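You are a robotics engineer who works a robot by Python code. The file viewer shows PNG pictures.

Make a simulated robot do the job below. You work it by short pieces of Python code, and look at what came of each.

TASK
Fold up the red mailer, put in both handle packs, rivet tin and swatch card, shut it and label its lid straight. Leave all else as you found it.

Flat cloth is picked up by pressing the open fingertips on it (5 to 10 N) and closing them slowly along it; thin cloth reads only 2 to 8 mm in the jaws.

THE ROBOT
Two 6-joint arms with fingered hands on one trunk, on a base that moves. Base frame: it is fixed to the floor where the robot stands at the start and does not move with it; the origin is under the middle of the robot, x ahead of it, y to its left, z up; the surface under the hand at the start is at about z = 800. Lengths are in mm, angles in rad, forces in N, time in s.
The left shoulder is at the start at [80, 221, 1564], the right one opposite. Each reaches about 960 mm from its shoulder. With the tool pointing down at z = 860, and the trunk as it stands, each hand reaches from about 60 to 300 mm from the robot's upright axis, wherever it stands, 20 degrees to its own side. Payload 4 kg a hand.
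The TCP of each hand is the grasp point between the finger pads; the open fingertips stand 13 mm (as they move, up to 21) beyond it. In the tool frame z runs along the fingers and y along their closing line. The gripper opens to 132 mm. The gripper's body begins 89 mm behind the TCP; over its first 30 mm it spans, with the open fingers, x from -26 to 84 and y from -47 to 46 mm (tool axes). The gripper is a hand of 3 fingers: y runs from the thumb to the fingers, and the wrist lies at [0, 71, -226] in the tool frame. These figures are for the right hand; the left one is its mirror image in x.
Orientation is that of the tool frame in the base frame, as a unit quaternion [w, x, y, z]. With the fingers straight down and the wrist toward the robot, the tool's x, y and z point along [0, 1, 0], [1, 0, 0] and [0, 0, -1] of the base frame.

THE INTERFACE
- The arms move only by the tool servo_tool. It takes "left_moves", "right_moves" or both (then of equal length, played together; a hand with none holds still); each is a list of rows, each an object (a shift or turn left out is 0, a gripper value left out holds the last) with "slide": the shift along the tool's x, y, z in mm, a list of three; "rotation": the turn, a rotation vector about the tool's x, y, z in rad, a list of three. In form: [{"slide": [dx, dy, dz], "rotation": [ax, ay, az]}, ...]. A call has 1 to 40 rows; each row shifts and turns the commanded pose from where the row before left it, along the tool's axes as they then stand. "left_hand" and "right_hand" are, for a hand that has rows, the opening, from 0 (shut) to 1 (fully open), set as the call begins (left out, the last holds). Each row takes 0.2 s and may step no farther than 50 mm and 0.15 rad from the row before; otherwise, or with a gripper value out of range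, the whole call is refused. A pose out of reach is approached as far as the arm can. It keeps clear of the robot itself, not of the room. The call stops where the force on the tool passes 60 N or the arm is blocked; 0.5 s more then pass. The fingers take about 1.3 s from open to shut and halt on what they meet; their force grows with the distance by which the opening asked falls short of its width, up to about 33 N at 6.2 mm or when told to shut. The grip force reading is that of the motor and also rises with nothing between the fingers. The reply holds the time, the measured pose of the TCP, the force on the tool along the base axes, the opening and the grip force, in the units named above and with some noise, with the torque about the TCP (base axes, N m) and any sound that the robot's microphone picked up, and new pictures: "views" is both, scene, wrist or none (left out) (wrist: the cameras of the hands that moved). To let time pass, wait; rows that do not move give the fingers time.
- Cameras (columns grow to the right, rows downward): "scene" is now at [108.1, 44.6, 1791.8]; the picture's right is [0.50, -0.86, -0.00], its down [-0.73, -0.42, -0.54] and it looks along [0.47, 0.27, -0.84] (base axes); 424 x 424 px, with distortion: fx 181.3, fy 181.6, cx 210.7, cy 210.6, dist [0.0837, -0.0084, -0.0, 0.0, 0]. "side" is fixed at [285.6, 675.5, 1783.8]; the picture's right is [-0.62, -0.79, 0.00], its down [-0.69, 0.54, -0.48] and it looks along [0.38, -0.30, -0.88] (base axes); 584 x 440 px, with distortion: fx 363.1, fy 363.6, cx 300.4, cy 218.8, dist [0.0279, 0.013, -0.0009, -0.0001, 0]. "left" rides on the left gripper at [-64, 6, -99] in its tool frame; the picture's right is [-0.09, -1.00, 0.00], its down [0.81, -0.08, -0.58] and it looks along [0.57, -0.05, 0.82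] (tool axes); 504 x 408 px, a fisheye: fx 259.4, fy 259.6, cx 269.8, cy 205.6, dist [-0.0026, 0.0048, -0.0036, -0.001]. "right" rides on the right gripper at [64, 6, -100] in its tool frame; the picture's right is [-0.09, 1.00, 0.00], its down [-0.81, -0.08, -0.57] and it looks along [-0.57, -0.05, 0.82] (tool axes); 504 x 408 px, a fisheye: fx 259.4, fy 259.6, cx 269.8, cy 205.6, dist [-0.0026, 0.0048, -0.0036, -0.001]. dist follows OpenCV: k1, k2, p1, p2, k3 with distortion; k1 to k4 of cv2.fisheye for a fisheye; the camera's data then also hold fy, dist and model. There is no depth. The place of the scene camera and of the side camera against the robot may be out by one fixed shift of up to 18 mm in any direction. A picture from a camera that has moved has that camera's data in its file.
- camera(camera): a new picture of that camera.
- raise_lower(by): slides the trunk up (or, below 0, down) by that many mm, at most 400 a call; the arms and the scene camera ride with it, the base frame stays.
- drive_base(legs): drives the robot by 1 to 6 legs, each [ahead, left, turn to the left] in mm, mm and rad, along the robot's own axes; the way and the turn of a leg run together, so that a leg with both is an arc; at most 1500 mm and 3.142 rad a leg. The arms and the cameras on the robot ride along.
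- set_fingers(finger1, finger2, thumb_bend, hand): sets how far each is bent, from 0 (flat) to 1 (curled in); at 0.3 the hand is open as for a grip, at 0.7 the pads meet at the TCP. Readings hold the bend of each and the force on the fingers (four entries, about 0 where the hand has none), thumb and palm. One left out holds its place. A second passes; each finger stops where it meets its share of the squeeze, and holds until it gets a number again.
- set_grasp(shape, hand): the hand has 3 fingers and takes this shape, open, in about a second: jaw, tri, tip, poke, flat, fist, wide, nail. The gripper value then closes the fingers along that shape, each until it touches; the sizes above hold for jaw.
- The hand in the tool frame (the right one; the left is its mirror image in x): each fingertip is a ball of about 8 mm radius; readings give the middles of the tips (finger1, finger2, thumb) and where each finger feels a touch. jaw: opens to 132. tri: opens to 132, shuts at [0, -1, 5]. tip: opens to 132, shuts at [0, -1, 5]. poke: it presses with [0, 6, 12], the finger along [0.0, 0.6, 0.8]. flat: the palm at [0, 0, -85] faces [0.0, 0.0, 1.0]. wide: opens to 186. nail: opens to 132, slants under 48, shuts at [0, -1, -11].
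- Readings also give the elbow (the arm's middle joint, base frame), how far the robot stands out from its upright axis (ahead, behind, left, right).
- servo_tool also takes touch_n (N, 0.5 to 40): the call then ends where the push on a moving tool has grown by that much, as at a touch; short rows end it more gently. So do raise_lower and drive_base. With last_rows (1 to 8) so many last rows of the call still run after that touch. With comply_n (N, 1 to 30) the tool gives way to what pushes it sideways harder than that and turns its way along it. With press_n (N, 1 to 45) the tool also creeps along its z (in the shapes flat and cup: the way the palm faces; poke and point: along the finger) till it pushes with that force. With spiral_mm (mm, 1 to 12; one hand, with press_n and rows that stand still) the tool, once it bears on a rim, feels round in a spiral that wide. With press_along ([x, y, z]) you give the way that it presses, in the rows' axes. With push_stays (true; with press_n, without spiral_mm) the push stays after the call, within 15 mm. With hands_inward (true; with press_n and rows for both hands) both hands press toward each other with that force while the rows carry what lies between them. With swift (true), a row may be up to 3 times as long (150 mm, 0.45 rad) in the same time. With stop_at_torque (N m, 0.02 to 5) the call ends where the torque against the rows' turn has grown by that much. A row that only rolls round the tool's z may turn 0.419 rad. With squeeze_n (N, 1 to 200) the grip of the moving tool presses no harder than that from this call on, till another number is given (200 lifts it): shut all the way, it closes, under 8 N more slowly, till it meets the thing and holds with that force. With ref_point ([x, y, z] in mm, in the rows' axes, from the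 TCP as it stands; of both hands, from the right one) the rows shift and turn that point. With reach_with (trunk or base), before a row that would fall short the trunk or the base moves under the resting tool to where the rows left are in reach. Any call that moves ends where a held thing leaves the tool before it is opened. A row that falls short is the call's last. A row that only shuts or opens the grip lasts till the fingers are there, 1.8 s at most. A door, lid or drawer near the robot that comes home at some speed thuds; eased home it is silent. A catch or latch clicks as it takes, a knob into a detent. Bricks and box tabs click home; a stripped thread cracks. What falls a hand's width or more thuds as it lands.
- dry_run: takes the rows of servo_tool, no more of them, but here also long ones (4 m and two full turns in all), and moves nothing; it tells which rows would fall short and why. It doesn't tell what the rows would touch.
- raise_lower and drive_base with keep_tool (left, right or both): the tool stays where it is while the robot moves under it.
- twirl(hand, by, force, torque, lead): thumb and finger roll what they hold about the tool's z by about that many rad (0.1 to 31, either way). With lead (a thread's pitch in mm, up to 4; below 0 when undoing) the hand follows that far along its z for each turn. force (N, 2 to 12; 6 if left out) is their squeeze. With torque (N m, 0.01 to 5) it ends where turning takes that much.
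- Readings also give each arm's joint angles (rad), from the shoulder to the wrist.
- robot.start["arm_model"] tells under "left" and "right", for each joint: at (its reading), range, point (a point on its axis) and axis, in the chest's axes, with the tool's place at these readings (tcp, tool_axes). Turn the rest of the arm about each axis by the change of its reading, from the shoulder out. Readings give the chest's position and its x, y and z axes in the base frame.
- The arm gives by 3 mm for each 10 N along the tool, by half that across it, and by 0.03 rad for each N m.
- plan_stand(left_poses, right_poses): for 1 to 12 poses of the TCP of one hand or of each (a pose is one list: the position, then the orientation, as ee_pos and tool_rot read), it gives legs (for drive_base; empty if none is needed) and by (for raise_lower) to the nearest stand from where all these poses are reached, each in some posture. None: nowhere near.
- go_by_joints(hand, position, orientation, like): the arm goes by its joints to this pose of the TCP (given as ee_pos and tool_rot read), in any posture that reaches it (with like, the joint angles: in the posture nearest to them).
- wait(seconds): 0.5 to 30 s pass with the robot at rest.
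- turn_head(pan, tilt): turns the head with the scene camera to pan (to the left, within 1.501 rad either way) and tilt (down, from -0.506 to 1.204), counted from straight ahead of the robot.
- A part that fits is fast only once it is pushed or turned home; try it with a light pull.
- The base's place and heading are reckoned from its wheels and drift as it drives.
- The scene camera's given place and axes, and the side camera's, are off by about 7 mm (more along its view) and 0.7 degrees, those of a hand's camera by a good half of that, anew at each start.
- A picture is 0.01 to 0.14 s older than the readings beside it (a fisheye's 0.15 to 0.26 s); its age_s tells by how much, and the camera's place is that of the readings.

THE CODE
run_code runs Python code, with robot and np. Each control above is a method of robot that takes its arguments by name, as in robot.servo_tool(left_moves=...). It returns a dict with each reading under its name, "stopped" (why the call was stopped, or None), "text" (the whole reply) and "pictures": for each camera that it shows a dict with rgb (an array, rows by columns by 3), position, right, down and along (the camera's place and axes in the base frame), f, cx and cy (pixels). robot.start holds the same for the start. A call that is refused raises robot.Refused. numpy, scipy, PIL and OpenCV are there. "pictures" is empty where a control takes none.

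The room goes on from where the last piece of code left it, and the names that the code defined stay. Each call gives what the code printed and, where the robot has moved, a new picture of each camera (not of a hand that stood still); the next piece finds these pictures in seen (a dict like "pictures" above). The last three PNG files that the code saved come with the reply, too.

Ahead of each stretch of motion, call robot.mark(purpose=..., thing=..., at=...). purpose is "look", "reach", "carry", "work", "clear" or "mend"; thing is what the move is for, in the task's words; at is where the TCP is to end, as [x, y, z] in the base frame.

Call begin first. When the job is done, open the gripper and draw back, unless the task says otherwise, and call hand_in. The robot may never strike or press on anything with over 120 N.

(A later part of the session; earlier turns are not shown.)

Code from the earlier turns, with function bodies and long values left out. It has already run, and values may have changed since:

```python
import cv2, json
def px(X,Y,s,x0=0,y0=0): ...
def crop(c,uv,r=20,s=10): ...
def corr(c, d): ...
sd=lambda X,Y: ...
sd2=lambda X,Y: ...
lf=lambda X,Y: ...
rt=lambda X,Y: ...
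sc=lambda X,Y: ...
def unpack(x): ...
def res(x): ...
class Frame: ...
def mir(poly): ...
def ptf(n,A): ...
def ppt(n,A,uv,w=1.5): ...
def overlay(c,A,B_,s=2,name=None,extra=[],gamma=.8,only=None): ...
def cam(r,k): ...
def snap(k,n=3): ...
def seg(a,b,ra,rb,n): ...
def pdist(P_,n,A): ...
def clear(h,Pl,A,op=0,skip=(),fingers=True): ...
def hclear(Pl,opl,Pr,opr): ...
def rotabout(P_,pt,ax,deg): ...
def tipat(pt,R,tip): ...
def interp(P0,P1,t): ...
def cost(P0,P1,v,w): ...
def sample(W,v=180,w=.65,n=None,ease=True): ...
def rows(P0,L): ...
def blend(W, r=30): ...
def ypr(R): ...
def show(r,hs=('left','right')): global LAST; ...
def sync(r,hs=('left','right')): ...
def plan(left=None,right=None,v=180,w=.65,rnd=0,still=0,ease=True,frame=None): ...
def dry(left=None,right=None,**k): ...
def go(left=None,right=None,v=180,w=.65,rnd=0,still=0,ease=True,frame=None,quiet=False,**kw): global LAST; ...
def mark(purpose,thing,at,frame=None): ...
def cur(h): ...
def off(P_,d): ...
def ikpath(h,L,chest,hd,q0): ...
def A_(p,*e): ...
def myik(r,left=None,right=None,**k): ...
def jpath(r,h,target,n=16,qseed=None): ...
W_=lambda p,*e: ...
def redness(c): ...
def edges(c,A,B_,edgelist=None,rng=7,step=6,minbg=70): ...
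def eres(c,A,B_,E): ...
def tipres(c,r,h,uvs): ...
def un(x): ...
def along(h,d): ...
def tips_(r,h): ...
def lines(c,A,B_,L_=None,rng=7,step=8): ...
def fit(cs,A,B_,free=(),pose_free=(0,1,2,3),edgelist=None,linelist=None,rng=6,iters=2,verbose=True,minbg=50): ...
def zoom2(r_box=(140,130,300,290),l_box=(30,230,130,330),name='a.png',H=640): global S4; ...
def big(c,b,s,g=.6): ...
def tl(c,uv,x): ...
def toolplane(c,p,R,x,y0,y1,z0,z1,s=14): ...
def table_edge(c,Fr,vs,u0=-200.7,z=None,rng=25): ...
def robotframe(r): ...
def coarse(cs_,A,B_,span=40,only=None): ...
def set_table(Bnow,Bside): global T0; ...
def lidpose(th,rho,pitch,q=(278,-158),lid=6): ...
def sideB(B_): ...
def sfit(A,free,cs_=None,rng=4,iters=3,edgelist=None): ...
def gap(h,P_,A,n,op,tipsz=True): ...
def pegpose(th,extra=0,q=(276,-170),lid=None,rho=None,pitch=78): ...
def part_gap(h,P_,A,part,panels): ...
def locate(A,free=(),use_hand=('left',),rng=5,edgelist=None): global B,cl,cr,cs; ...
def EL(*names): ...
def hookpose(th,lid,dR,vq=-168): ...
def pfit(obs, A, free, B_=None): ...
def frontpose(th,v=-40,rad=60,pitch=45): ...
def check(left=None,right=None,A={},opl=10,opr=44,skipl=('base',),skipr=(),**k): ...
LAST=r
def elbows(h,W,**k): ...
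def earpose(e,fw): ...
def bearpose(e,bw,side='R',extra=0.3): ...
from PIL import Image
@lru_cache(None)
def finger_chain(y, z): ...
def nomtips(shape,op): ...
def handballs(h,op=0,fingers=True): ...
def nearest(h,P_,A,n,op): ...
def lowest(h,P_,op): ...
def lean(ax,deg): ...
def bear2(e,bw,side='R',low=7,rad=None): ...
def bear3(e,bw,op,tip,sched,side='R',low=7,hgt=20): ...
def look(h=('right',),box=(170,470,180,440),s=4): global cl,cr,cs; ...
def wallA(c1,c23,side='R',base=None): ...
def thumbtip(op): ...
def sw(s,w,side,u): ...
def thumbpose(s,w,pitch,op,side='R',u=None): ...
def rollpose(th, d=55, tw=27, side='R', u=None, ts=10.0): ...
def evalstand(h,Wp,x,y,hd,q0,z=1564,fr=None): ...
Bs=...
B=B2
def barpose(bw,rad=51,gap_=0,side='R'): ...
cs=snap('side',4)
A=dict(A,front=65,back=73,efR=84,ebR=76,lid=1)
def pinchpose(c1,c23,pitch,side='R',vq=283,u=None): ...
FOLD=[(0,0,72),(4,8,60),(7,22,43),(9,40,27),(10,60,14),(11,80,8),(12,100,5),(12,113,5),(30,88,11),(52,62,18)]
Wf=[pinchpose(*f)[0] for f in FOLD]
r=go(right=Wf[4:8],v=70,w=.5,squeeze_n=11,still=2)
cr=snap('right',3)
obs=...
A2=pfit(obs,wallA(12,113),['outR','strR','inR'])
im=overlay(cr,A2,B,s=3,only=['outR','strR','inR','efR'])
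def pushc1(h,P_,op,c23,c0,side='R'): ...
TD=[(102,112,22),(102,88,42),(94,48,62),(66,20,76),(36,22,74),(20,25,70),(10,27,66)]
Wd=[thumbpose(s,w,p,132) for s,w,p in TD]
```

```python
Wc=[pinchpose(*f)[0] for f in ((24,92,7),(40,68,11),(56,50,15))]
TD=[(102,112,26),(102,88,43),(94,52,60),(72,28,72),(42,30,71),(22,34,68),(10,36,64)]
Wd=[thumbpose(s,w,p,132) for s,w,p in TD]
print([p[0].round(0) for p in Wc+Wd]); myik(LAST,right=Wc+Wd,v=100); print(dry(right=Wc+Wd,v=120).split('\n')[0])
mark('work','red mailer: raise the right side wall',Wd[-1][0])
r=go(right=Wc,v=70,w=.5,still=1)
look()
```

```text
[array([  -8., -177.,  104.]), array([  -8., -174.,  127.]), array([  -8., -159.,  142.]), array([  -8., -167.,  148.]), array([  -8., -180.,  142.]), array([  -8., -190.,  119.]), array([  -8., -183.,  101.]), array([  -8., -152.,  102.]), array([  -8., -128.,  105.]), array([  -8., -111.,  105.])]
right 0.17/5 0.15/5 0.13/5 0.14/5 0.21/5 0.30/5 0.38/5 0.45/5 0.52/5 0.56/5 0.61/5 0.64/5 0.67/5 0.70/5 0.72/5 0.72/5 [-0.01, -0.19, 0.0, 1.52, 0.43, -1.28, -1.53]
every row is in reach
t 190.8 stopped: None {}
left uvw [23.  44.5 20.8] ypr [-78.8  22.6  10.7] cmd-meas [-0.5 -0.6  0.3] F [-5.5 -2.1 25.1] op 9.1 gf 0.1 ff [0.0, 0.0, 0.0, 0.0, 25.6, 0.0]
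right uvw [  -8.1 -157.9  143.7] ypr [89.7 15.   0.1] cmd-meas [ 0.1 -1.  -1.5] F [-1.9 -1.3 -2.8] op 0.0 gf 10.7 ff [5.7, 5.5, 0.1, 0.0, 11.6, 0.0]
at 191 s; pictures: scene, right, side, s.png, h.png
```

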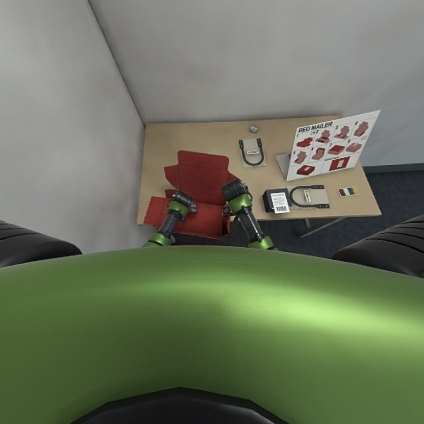

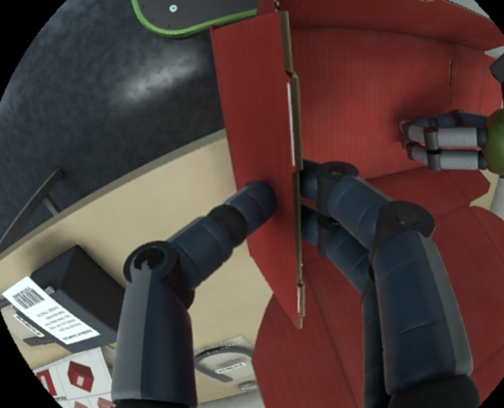

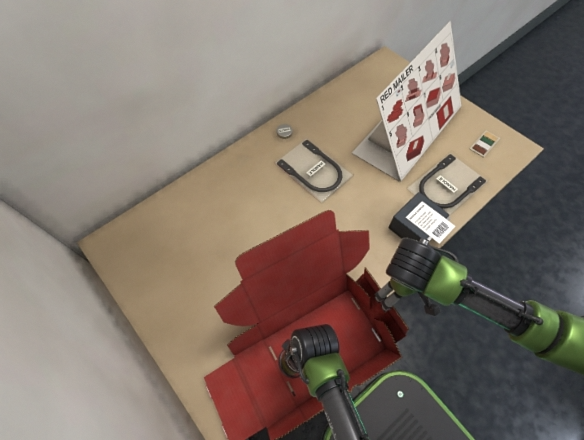

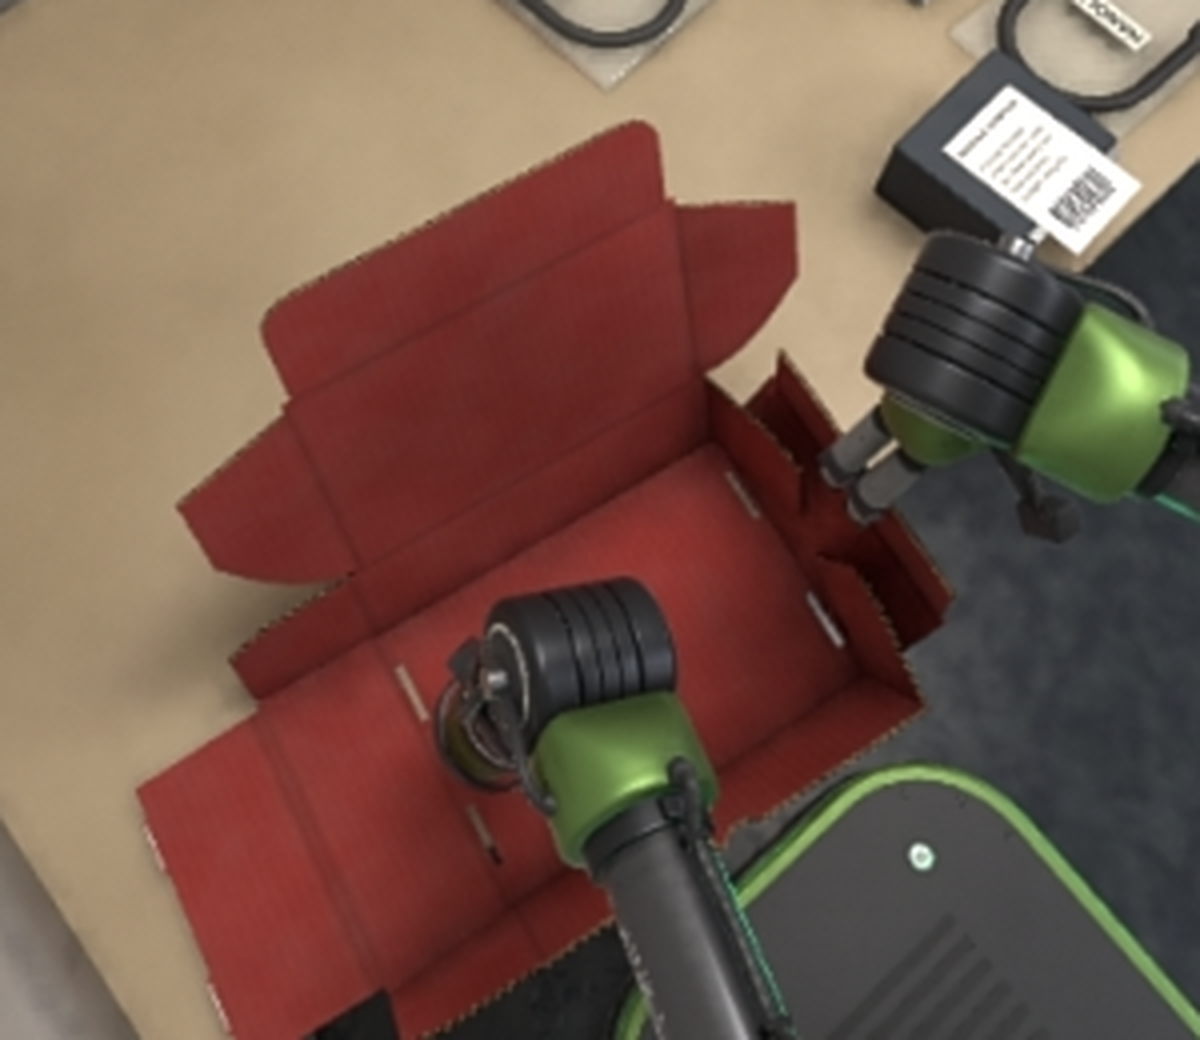

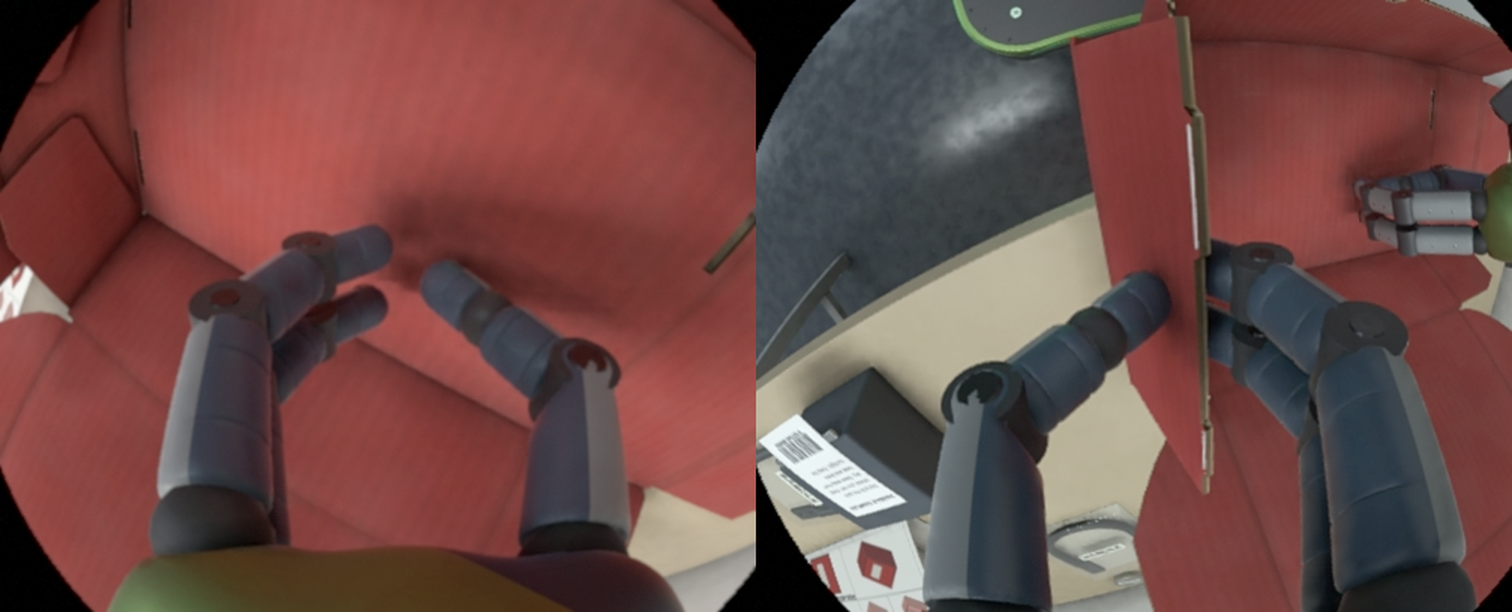

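```python
r=go(right=Wd[:2],v=40,w=.35,right_hand=1.0,still=1)
look()
```

```text
t 193.0 stopped: None {}
left uvw [23.1 44.4 20.9] ypr [-78.9  22.5  10.8] cmd-meas [-0.6 -0.4  0.2] F [-5.8 -2.4 26.5] op 9.3 gf 0.1 ff [0.1, 0.0, 0.1, 0.0, 25.9, 0.0]
right uvw [  -7.9 -181.3  144.6] ypr [90.1 43.6  0. ] cmd-meas [-0.1  0.9 -2.6] F [-0.   0.1  0. ] op 131.4 gf 0.0 ff [0.0, 0.1, 0.1, 0.1, 0.0, 0.0]
at 193 s; pictures: scene, right, side, s.png, h.png
```

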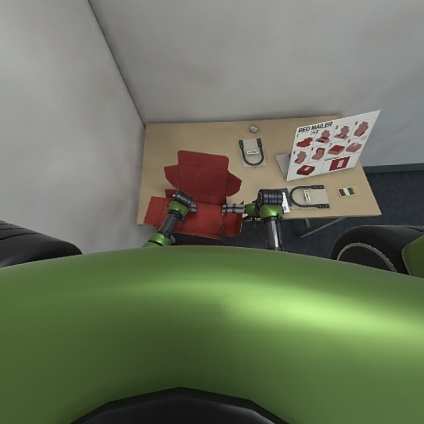

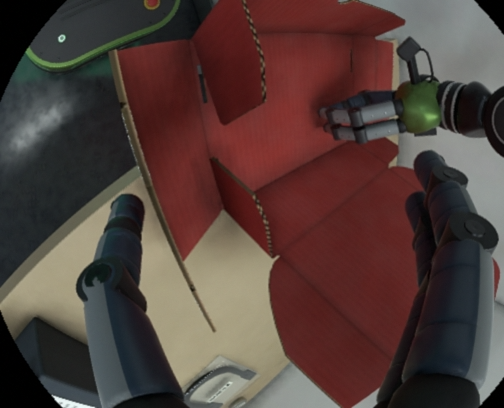

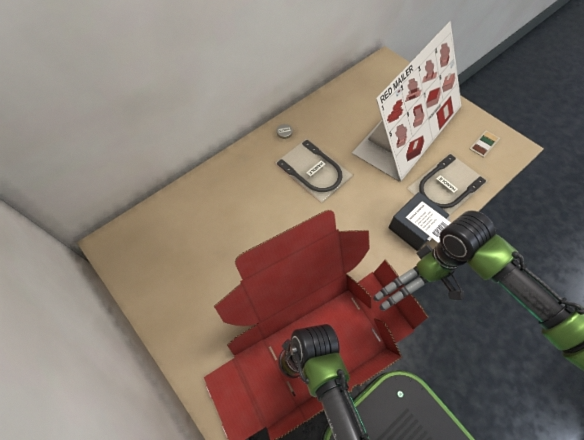

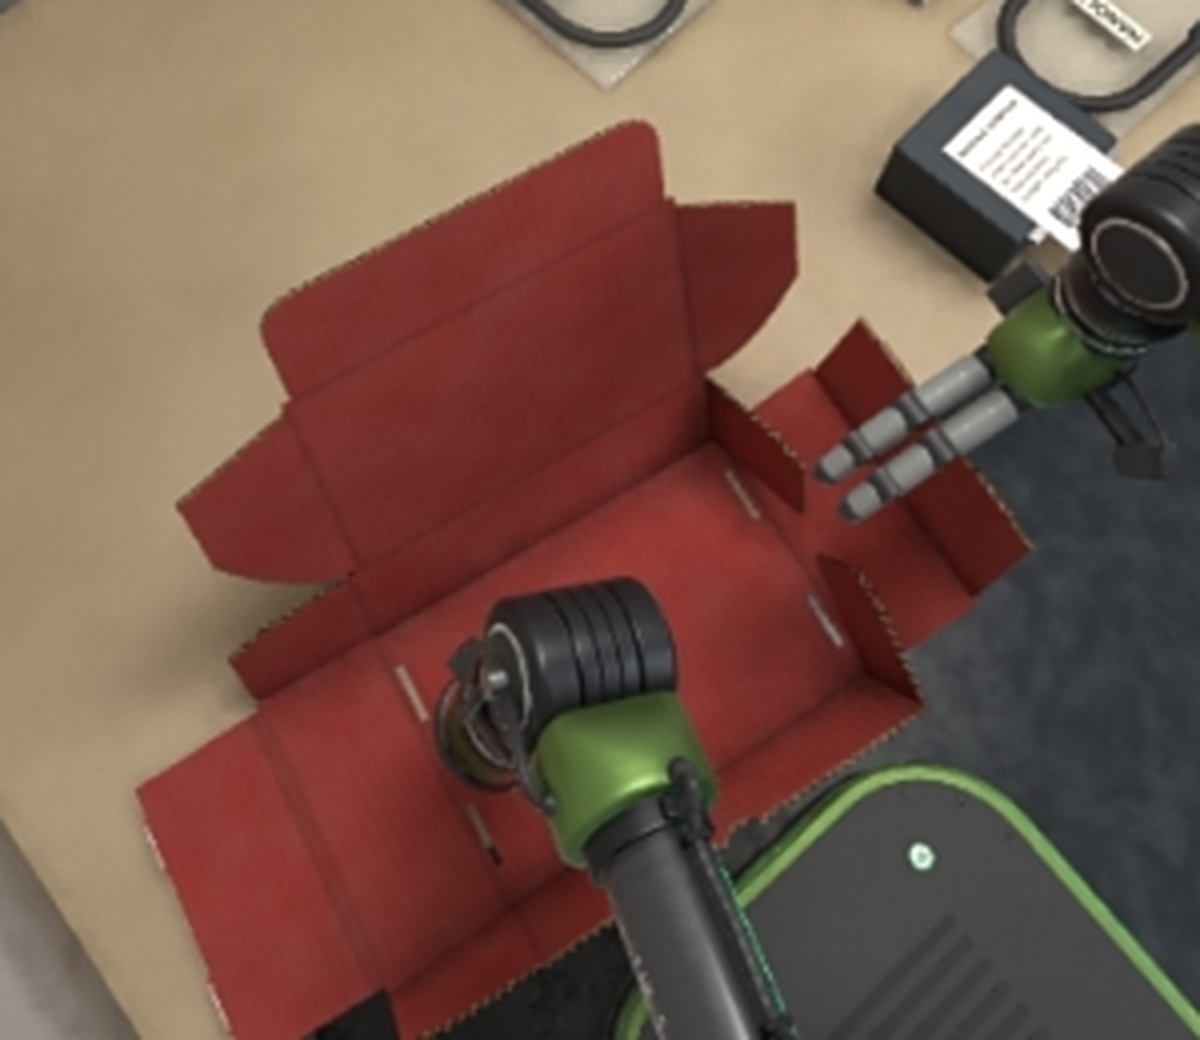

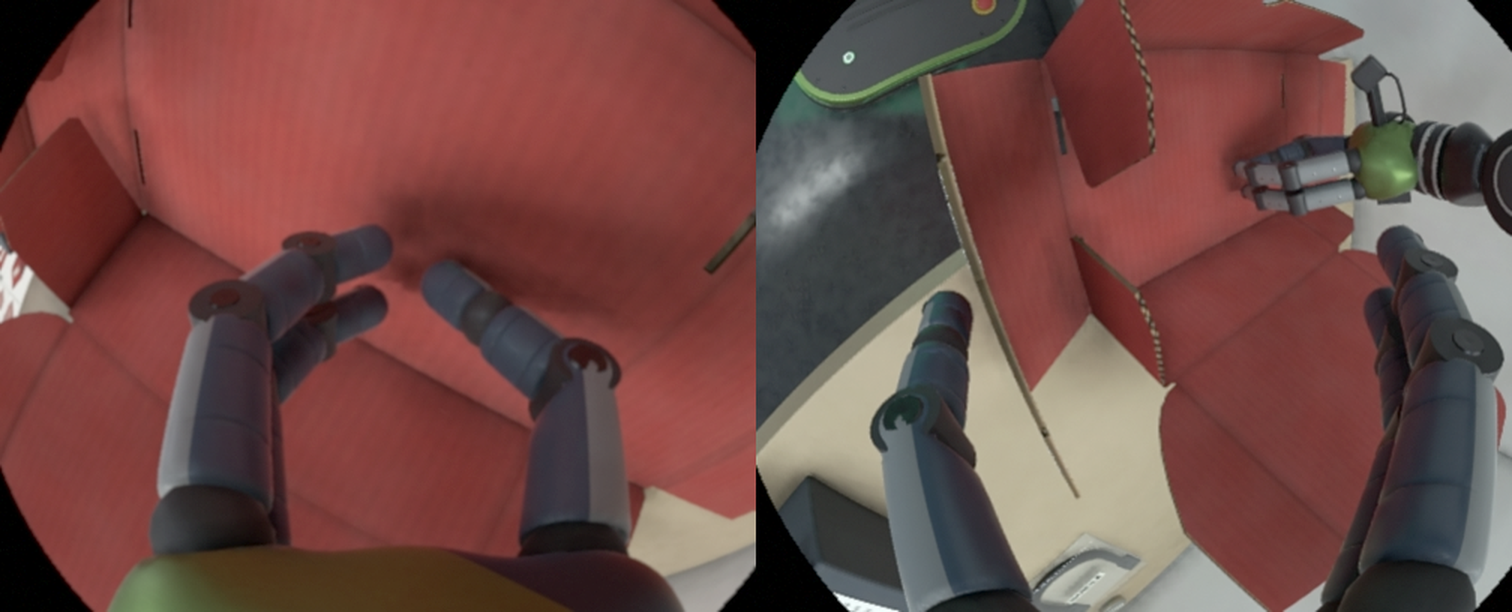

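```python
obs=[(cr,B,'outR',(89,-210),(183,261)),(cr,B,'inR',(-83,-299),(113,50)),(cr,B,'inR',(83,-299),(215,331)),(cs,Bs,'inR',(83,-299),(170+861/4,180+319/4)),(cs,Bs,'inR',(-83,-299),(170+1031/4,180+547/4)),(cs,Bs,'outR',(89,-210),(170+812/4,180+369/4))]
A2=pfit(obs,wallA(25,58),['outR','strR','inR'])
c1r=A2['outR']; c23r=A2['strR']+A2['inR']
sync(LAST,['right'])
TD=[(104,60,56),(96,28,68),(74,12,76),(48,20,74),(26,30,69),(10,36,64)]
Wd=[thumbpose(s,w,p,132) for s,w,p in TD]
for P_ in sample([cur('right')]+Wd,v=80,ease=False):
    c,n,pt=pushc1('right',P_,132,c23r,int(c1r)); Ae=wallA(c,c23r)
    L=[l for l in handballs('right',132) if l[0][0]=='f']; X=np.array([P_[0]+P_[1]@p for _,p,_ in L]); rr=np.array([q for _,_,q in L])
    print(P_[0].round(0),ypr(P_[1])[1].round(0),c,n,pt,'fing gap %.0f'%(pdist(X,'inR',Ae)-rr).min(),clear('right',P_,Ae,132,skip=('outR','strR','inR')))
```

```text
{'back': 73, 'lid': 1, 'dR': 16.0, 'front': 65, 'efR': 84, 'ebR': 76, 'outR': 27.2, 'strR': -15.1, 'inR': 70.2} [-0.1 -0.3 -1.5 -3.2  0.3 -1.  -1.  -0.4 -0.6  0.3 -1.9  0.1]
[  -8. -190.  133.] 51.0 27 None None fing gap 69 [(81, 'thd', 'ebR'), (87, 'f1d', 'efR')]
[  -8. -197.  121.] 58.0 27 None None fing gap 54 [(78, 'thd', 'ebR'), (82, 'f1d', 'efR')]
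[  -8. -200.  106.] 65.0 27 None None fing gap 37 [(72, 'thd', 'ebR'), (76, 'f1d', 'efR')]
[  -8. -197.   93.] 72.0 27 None None fing gap 22 [(57, 'cam', 'disp'), (61, 'thd', 'ebR')]
[  -8. -185.   87.] 76.0 27 None None fing gap 12 [(46, 'thd', 'ebR'), (52, 'cam', 'disp')]
[  -8. -170.   91.] 75.0 30.0 str thm fing gap 10 [(33, 'thd', 'ebR'), (44, 'thd', 'efR')]
[  -8. -156.   95.] 73.0 39.0 str thm fing gap 5 [(22, 'thd', 'ebR'), (30, 'thd', 'efR')]
[  -8. -141.   99.] 70.0 52.0 out thd fing gap 4 [(14, 'thd', 'ebR'), (18, 'thd', 'efR')]
[  -8. -126.  103.] 67.0 71.0 out thd fing gap 9 [(7, 'thd', 'efR'), (11, 'thd', 'ebR')]
[  -8. -111.  105.] 64.0 89.0 out thd fing gap 26 [(-2, 'thd', 'efR'), (14, 'thd', 'ebR')]
at 193 s; pictures: none, as the robot has not moved
```

```python
r=go(right=Wd,v=80,w=.5,still=2)
print(r['right_touch']); look()
```

```text
t 196.4 stopped: None {}
left uvw [23.4 43.4 22.8] ypr [-78.8  22.5  10.8] cmd-meas [-0.9  0.6 -1.7] F [-5.9 -2.8 27. ] op 10.1 gf 0.1 ff [0.0, 0.0, 0.1, 0.1, 26.7, 0.0]
right uvw [  -9.1 -111.4  103.3] ypr [89.9 63.3 -0.2] cmd-meas [1.1 0.1 1.8] F [-0.2 -4.8 -2.6] op 131.7 gf 0.0 ff [0.1, 0.0, 0.1, 0.1, 5.0, 0.1]
[None, None, [0.6, -72.7, 8.4]]
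at 197 s; pictures: scene, right, side, s.png, h.png
```

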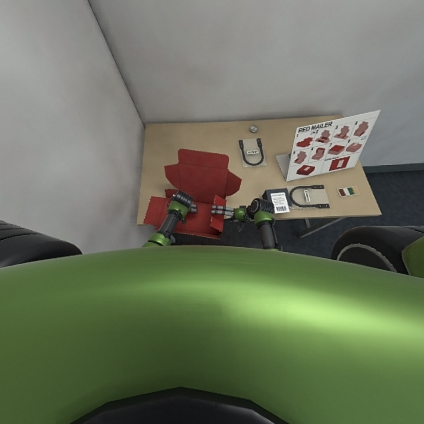

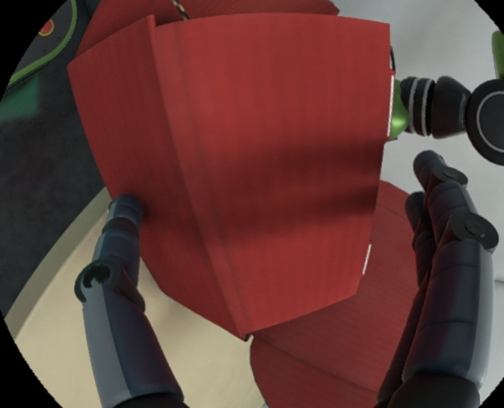

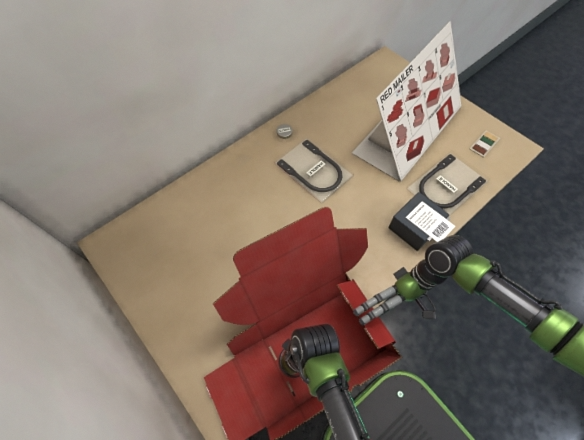

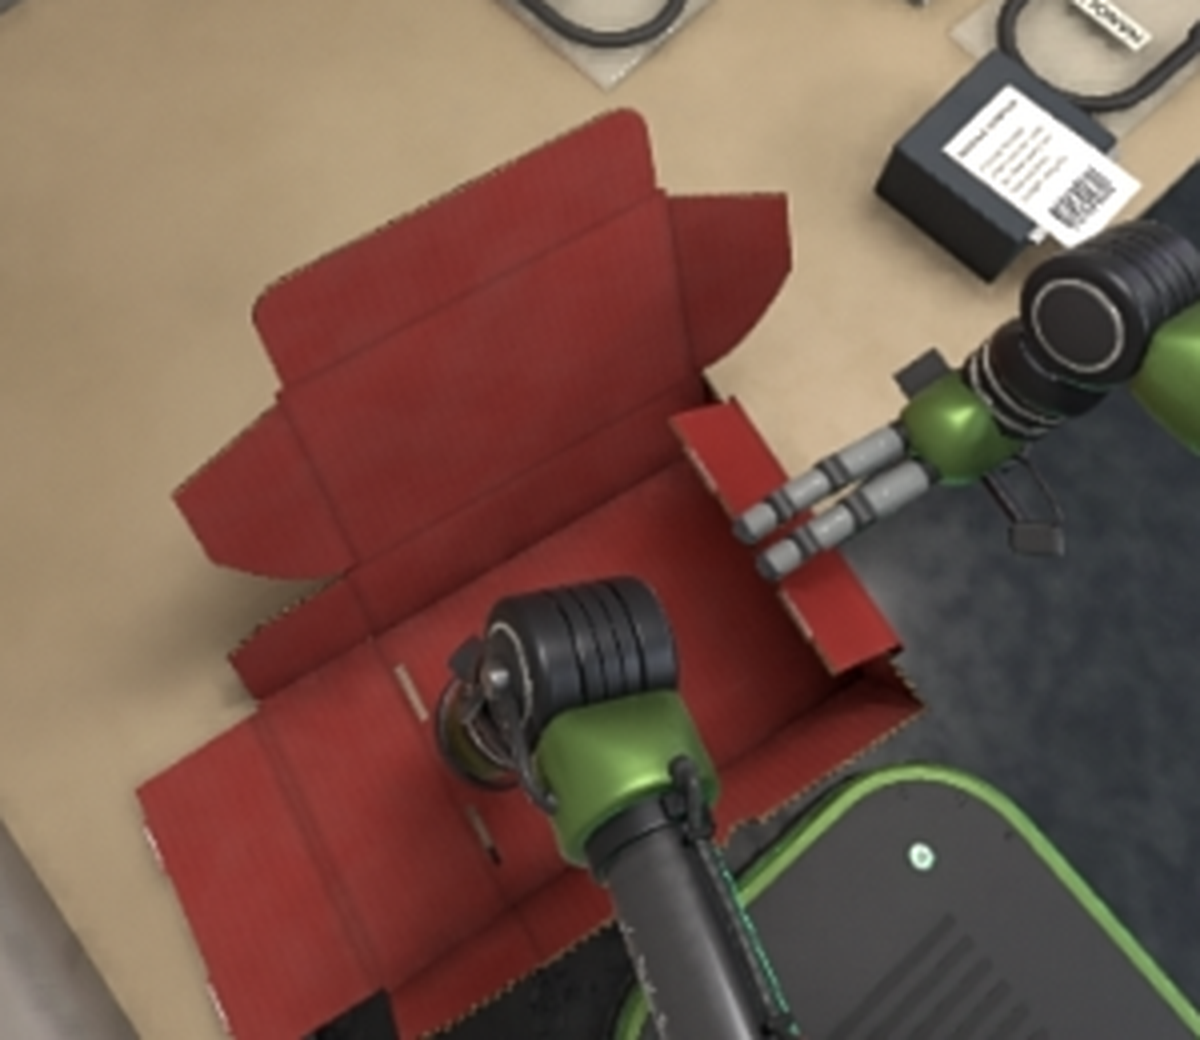

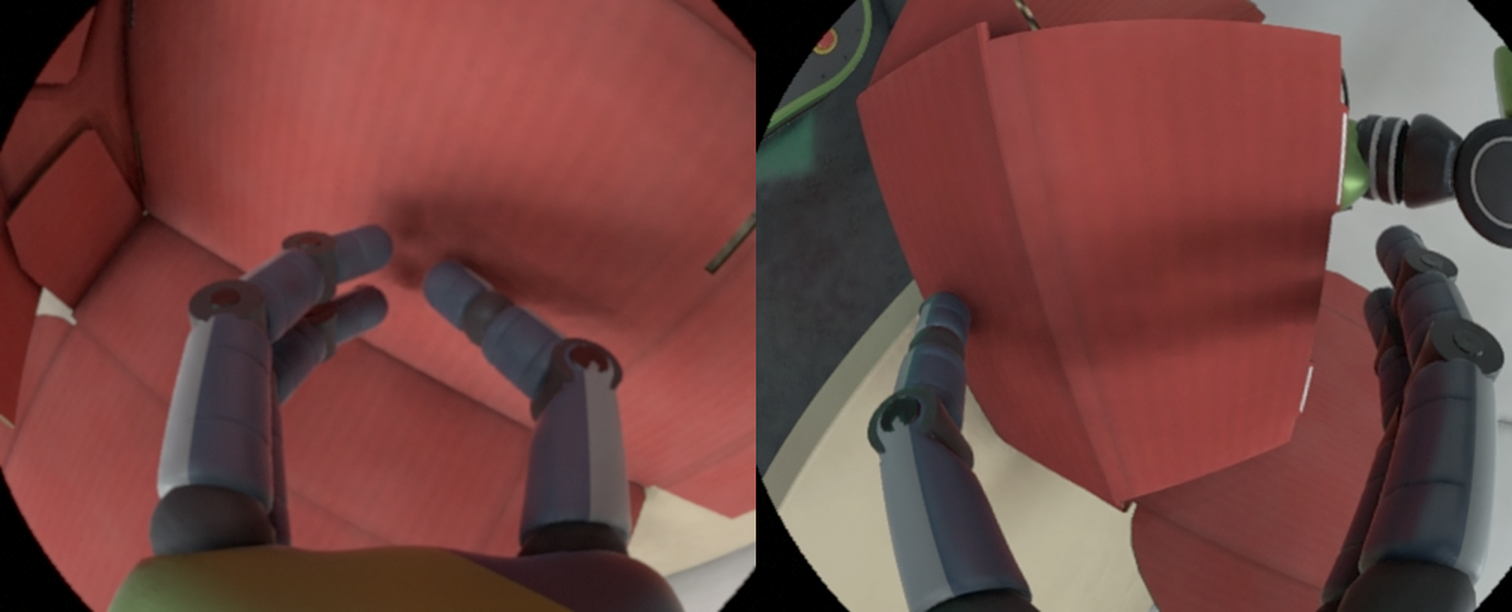

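```python
cr=snap('right',3); cl=snap('left',3); cs=snap('side',3)
obs=[(cr,B,'outR',(-89,-210),(152,15)),(cr,B,'outR',(89,-210),(244,339)),(cr,B,'inR',(-83,-299),(389,24)),(cr,B,'inR',(83,-299),(357,293)),(cs,Bs,'inR',(83,-299),(170+670/4,180+416/4)),(cs,Bs,'inR',(-83,-299),(170+836/4,180+673/4))]
A2=pfit(obs,wallA(88,55),['outR','strR','inR'])
A2,_=fit([cs],A2,Bs,free=('front','back'),pose_free=(),rng=4,linelist=[],iters=3,edgelist=EL('front','efL','tuck','ebL','dL'))
overlay(cr,A2,B,s=3,name='r.png'); overlay(cl,A2,B,s=2,name='l.png'); print(LAST['chest position'],LAST['chest axes'],tips_(LAST,'right'),tips_(LAST,'left'))
```

```text
{'back': 73, 'lid': 1, 'dR': 16.0, 'front': 65, 'efR': 84, 'ebR': 76, 'outR': 88.6, 'strR': -5.9, 'inR': 53.2} [-2.2 -1.3 -3.5 -7.1  0.5 -5.9  0.2 -1.2 -0.4 -0.2 -0.2 -0.5]
fit [(126, 0.11)] d [0. 0. 0.] dyaw 0.00 {'front': 65.7, 'back': 69.8}
[-39.7, 450.7, 1563.7] [[1.0, 0.0003, 0.0012], [-0.0003, 1.0, 0.0015], [-0.0012, -0.0015, 1.0]] [[ -21.5  -73.1  167. ]
 [   3.2  -74.   168.2]
 [  -9.2 -142.6   33.3]] [[15.1 26.1 21.4]
 [38.5 33.3 25.5]
 [21.  55.7 13.7]]
at 197 s; pictures: r.png, l.png
```

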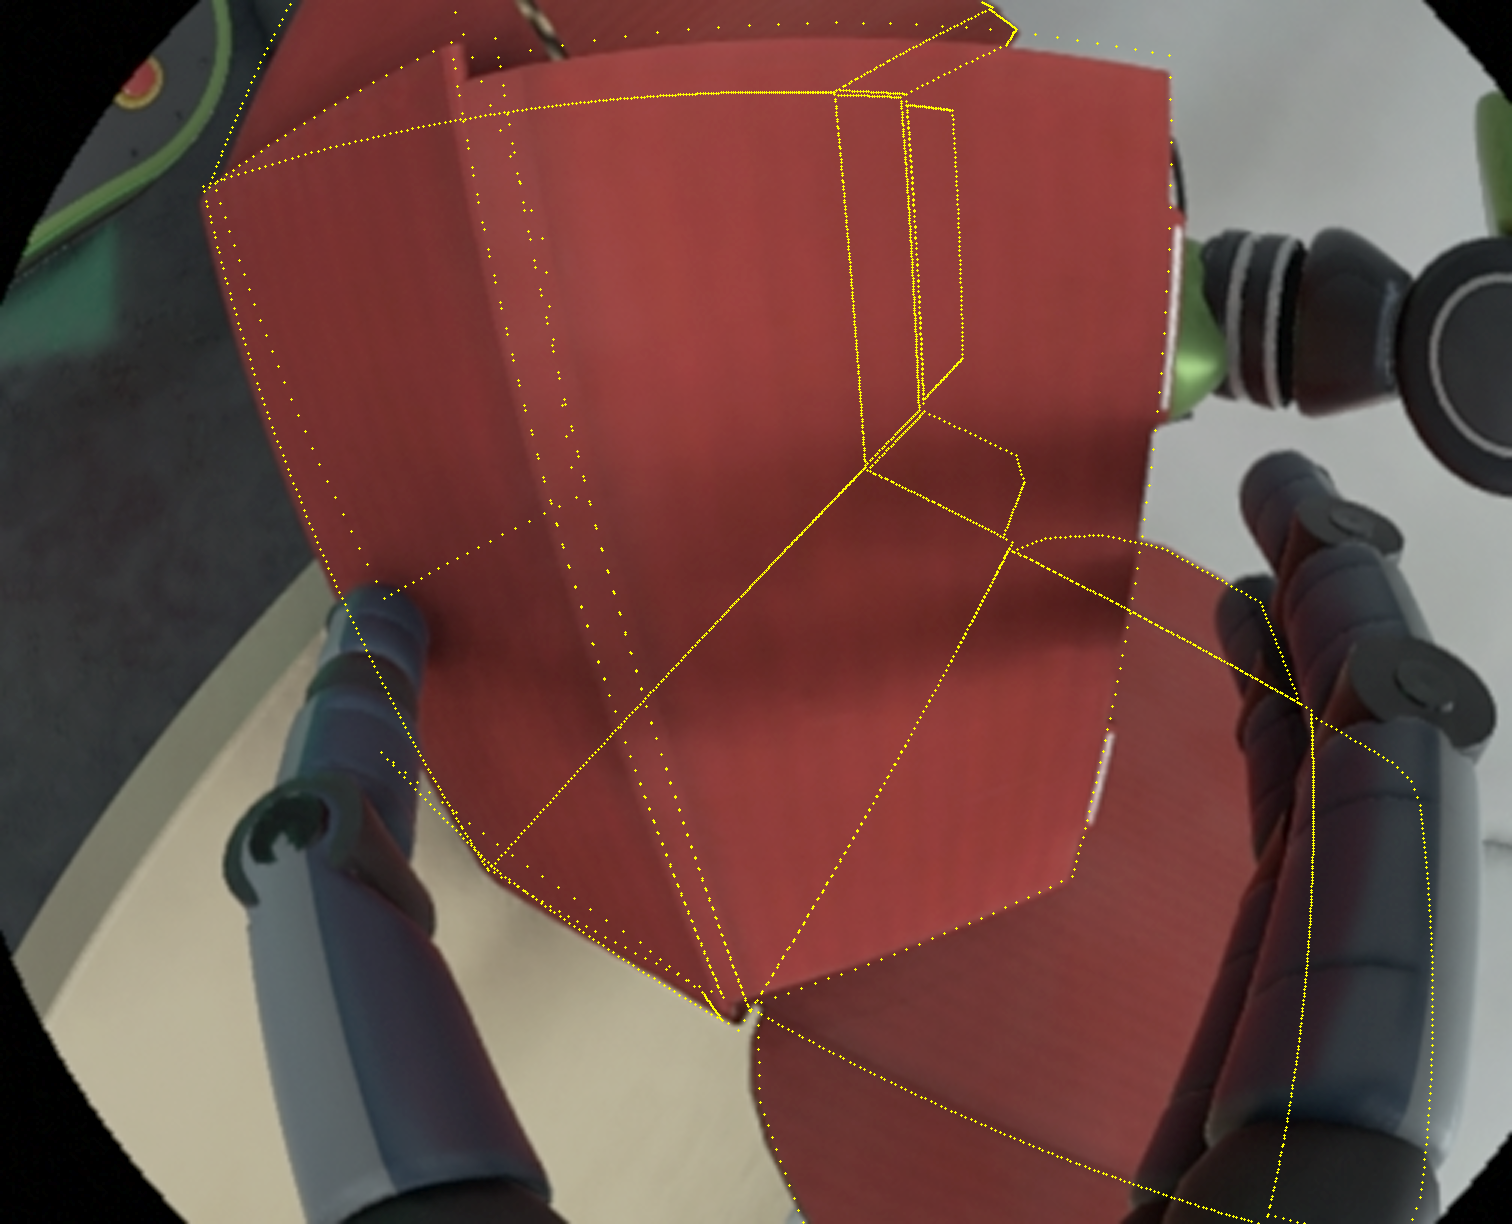

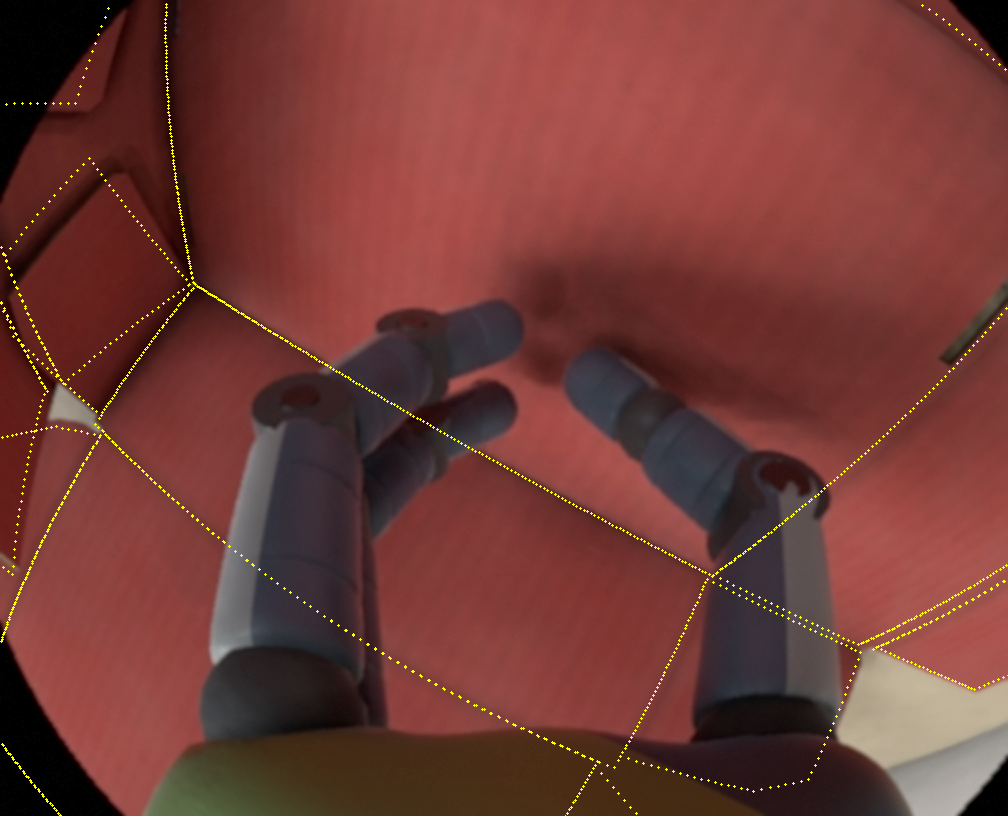

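```python
sync(LAST,['right'])
def wallA(c1,c23,side='R',base=None):
    A2=dict(base or A); A2['out'+side]=c1; c2=min(c23,90); A2['str'+side]=c2; A2['in'+side]=c23-c2; return A2
A=dict(A,back=70,ebR=94,efR=94)
for th in (138,160,185,210,235,255,270):
    P_,op,Ae=rollpose(th,d=54,tw=np.interp(th,[138,200],[33,28]),ts=11); print(th,P_[0].round(0),ypr(P_[1]).round(0),'op %.0f'%op,hclear(cur('left'),10,P_,op))
mark('work','red mailer: roll the right inner wall down',P_[0])
P1,op1,_=rollpose(138,d=54,tw=33,ts=11.5)
r=go(right=[P1],v=52,ease=False,right_hand=float(op1/132),squeeze_n=20,still=1)
print(r['right_touch'],tips_(r,'right'))
P2,op2,_=rollpose(185,d=54,tw=30,ts=11)
r=go(right=[P2],v=70,w=.5,ease=False,right_hand=float(op2/132),still=2)
print(r['right_touch'],tips_(r,'right')); look()
```

```text
138 [  -8. -120.   84.] [90. 63.  0.] op 92 (103, 'f2p', 'f2d')
160 [  -8. -111.   74.] [90. 51. -0.] op 87 (81, 'f2p', 'f2d')
185 [  -8. -107.   61.] [90. 38.  0.] op 76 (66, 'f2p', 'f2d')
210 [  -8. -107.   49.] [90. 26. -0.] op 62 (68, 'f2p', 'f2d')
235 [  -8. -113.   39.] [90. 14. -0.] op 43 (40, 'wrist', 'wrist')
255 [  -8. -120.   34.] [90.  5.  0.] op 26 (8, 'wrist', 'wrist')
270 [  -8. -126.   31.] [90. -2.  0.] op 12 (-12, 'wrist', 'wrist')
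t 198.6 stopped: stopped in row 4 (right hand): the held thing left the tool; the commanded pose is now the measured one {}
left uvw [22.8 45.2 20.3] ypr [-78.8  22.5  10.9] cmd-meas [-0.3 -1.3  0.8] F [-5.7 -3.3 26.3] op 9.6 gf 0.2 ff [0.0, 0.0, 0.0, 0.1, 26.3, 0.1]
right uvw [  -7.2 -120.5   83.3] ypr [89.8 62.2  0.3] cmd-meas [-0.8  0.6  0.4] F [ 1.2 -0.5  0.5] op 97.3 gf 0.0 ff [0.2, 0.5, 0.0, 0.0, 0.0, 0.1]
[None, [-11.9, 50.0, 12.0], None] [[ -19.7  -90.2  128. ]
 [   5.3  -90.3  127.4]
 [  -7.8 -145.2   27.8]]
t 200.4 stopped: None {}
left uvw [22.8 45.4 20.1] ypr [-79.   22.5  11.1] cmd-meas [-0.3 -1.5  1. ] F [-3.8 -2.  24.8] op 9.1 gf 0.0 ff [0.0, 0.0, 0.1, 0.0, 25.1, 0.0]
right uvw [  -5.4 -106.6   65.9] ypr [90.  37.9 -0.1] cmd-meas [-2.6 -0.1 -4.3] F [ 0.7 -1.1  9.6] op 87.7 gf 5.1 ff [4.0, 5.7, 0.0, 0.0, 0.0, 0.0]
[[11.2, 48.9, 10.7], [-10.6, 50.0, 10.6], None] [[ -17.3  -63.1   93.6]
 [   6.7  -62.8   93.1]
 [  -5.1 -144.3   30.2]]
at 202 s; pictures: scene, right, side, s.png, h.png
```

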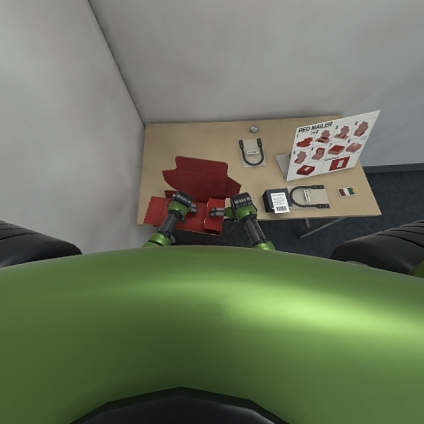

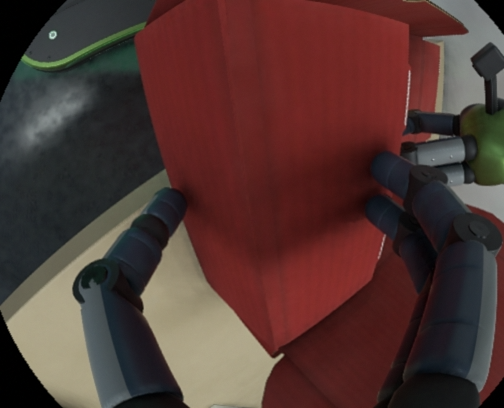

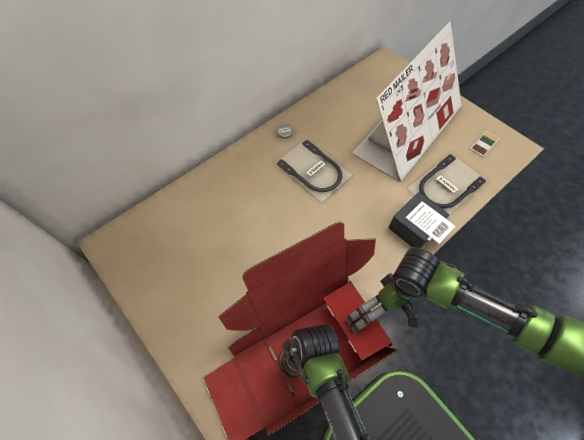

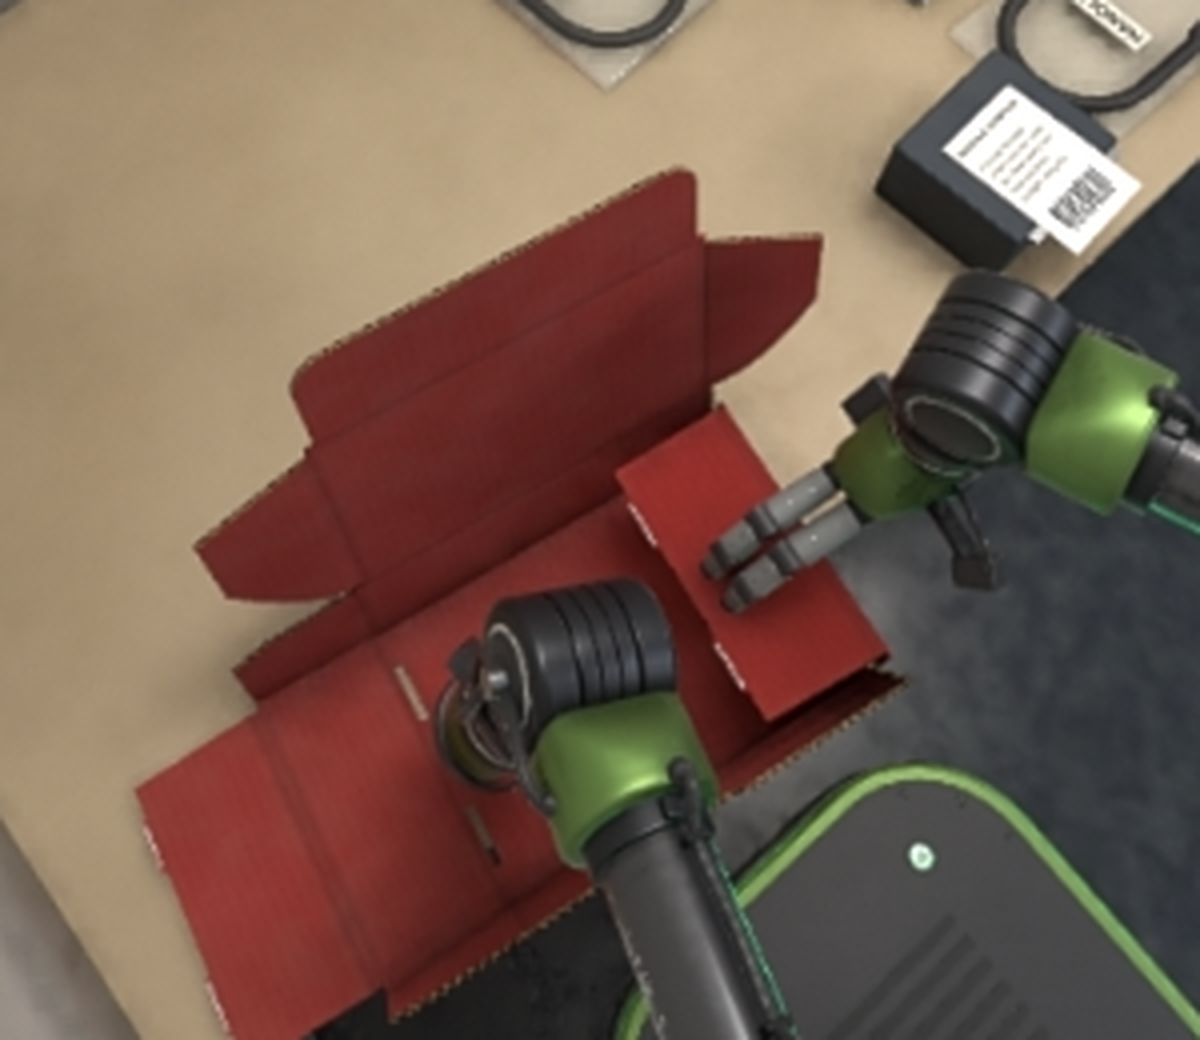

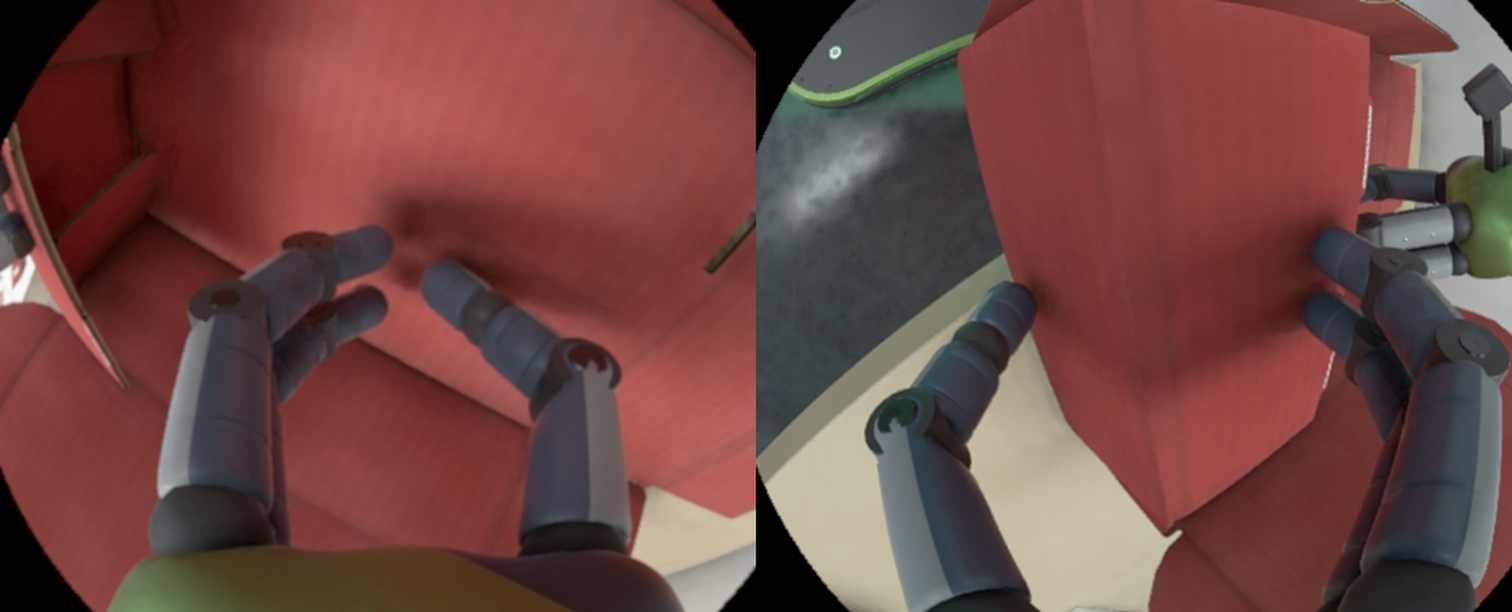

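```python
cr=snap('right',3); cl=snap('left',6); cs=snap('side',3)
Ax=wallA(88,90); Ax.update(front=80,back=82,ebR=120,efR=100)
A2,_=fit([cs],Ax,Bs,free=('front','back'),pose_free=(),rng=6,linelist=[],iters=3,edgelist=EL('front','efL','tuck','ebL','dL'))
A2=pfit([(cl,B,'ebR',(92,-213.5),(103,102)),(cl,B,'inR',(83,-299),(83,257)),(cr,B,'outR',(89,-210),(274,355)),(cr,B,'inR',(-83,-299),(409,24))],A2,['ebR','outR','strR'])
im=overlay(cl,A2,B,s=5,gamma=.55,only=['efR','ebR','inR','outR']); 
im0=(255*(cv2.resize(cl['rgb'],None,fx=5,fy=5,interpolation=cv2.INTER_CUBIC)/255.)**.55).astype(np.uint8)
Image.fromarray(np.hstack([im0[:1400,:750],im[:1400,:750]])).save('l.png')
```

```text
fit [(120, 0.11)] d [0. 0. 0.] dyaw 0.00 {'front': 79.0, 'back': 78.9}
{'back': np.float64(78.94230476450963), 'lid': 1, 'dR': 16.0, 'front': np.float64(79.00634084485702), 'efR': 100, 'ebR': 124.1, 'outR': 91.3, 'strR': 82.7, 'inR': 0} [ 2.3 -2.1  0.3  2.6 -2.5 -3.4 -0.9 -6.4]
at 205 s; pictures: l.png
```

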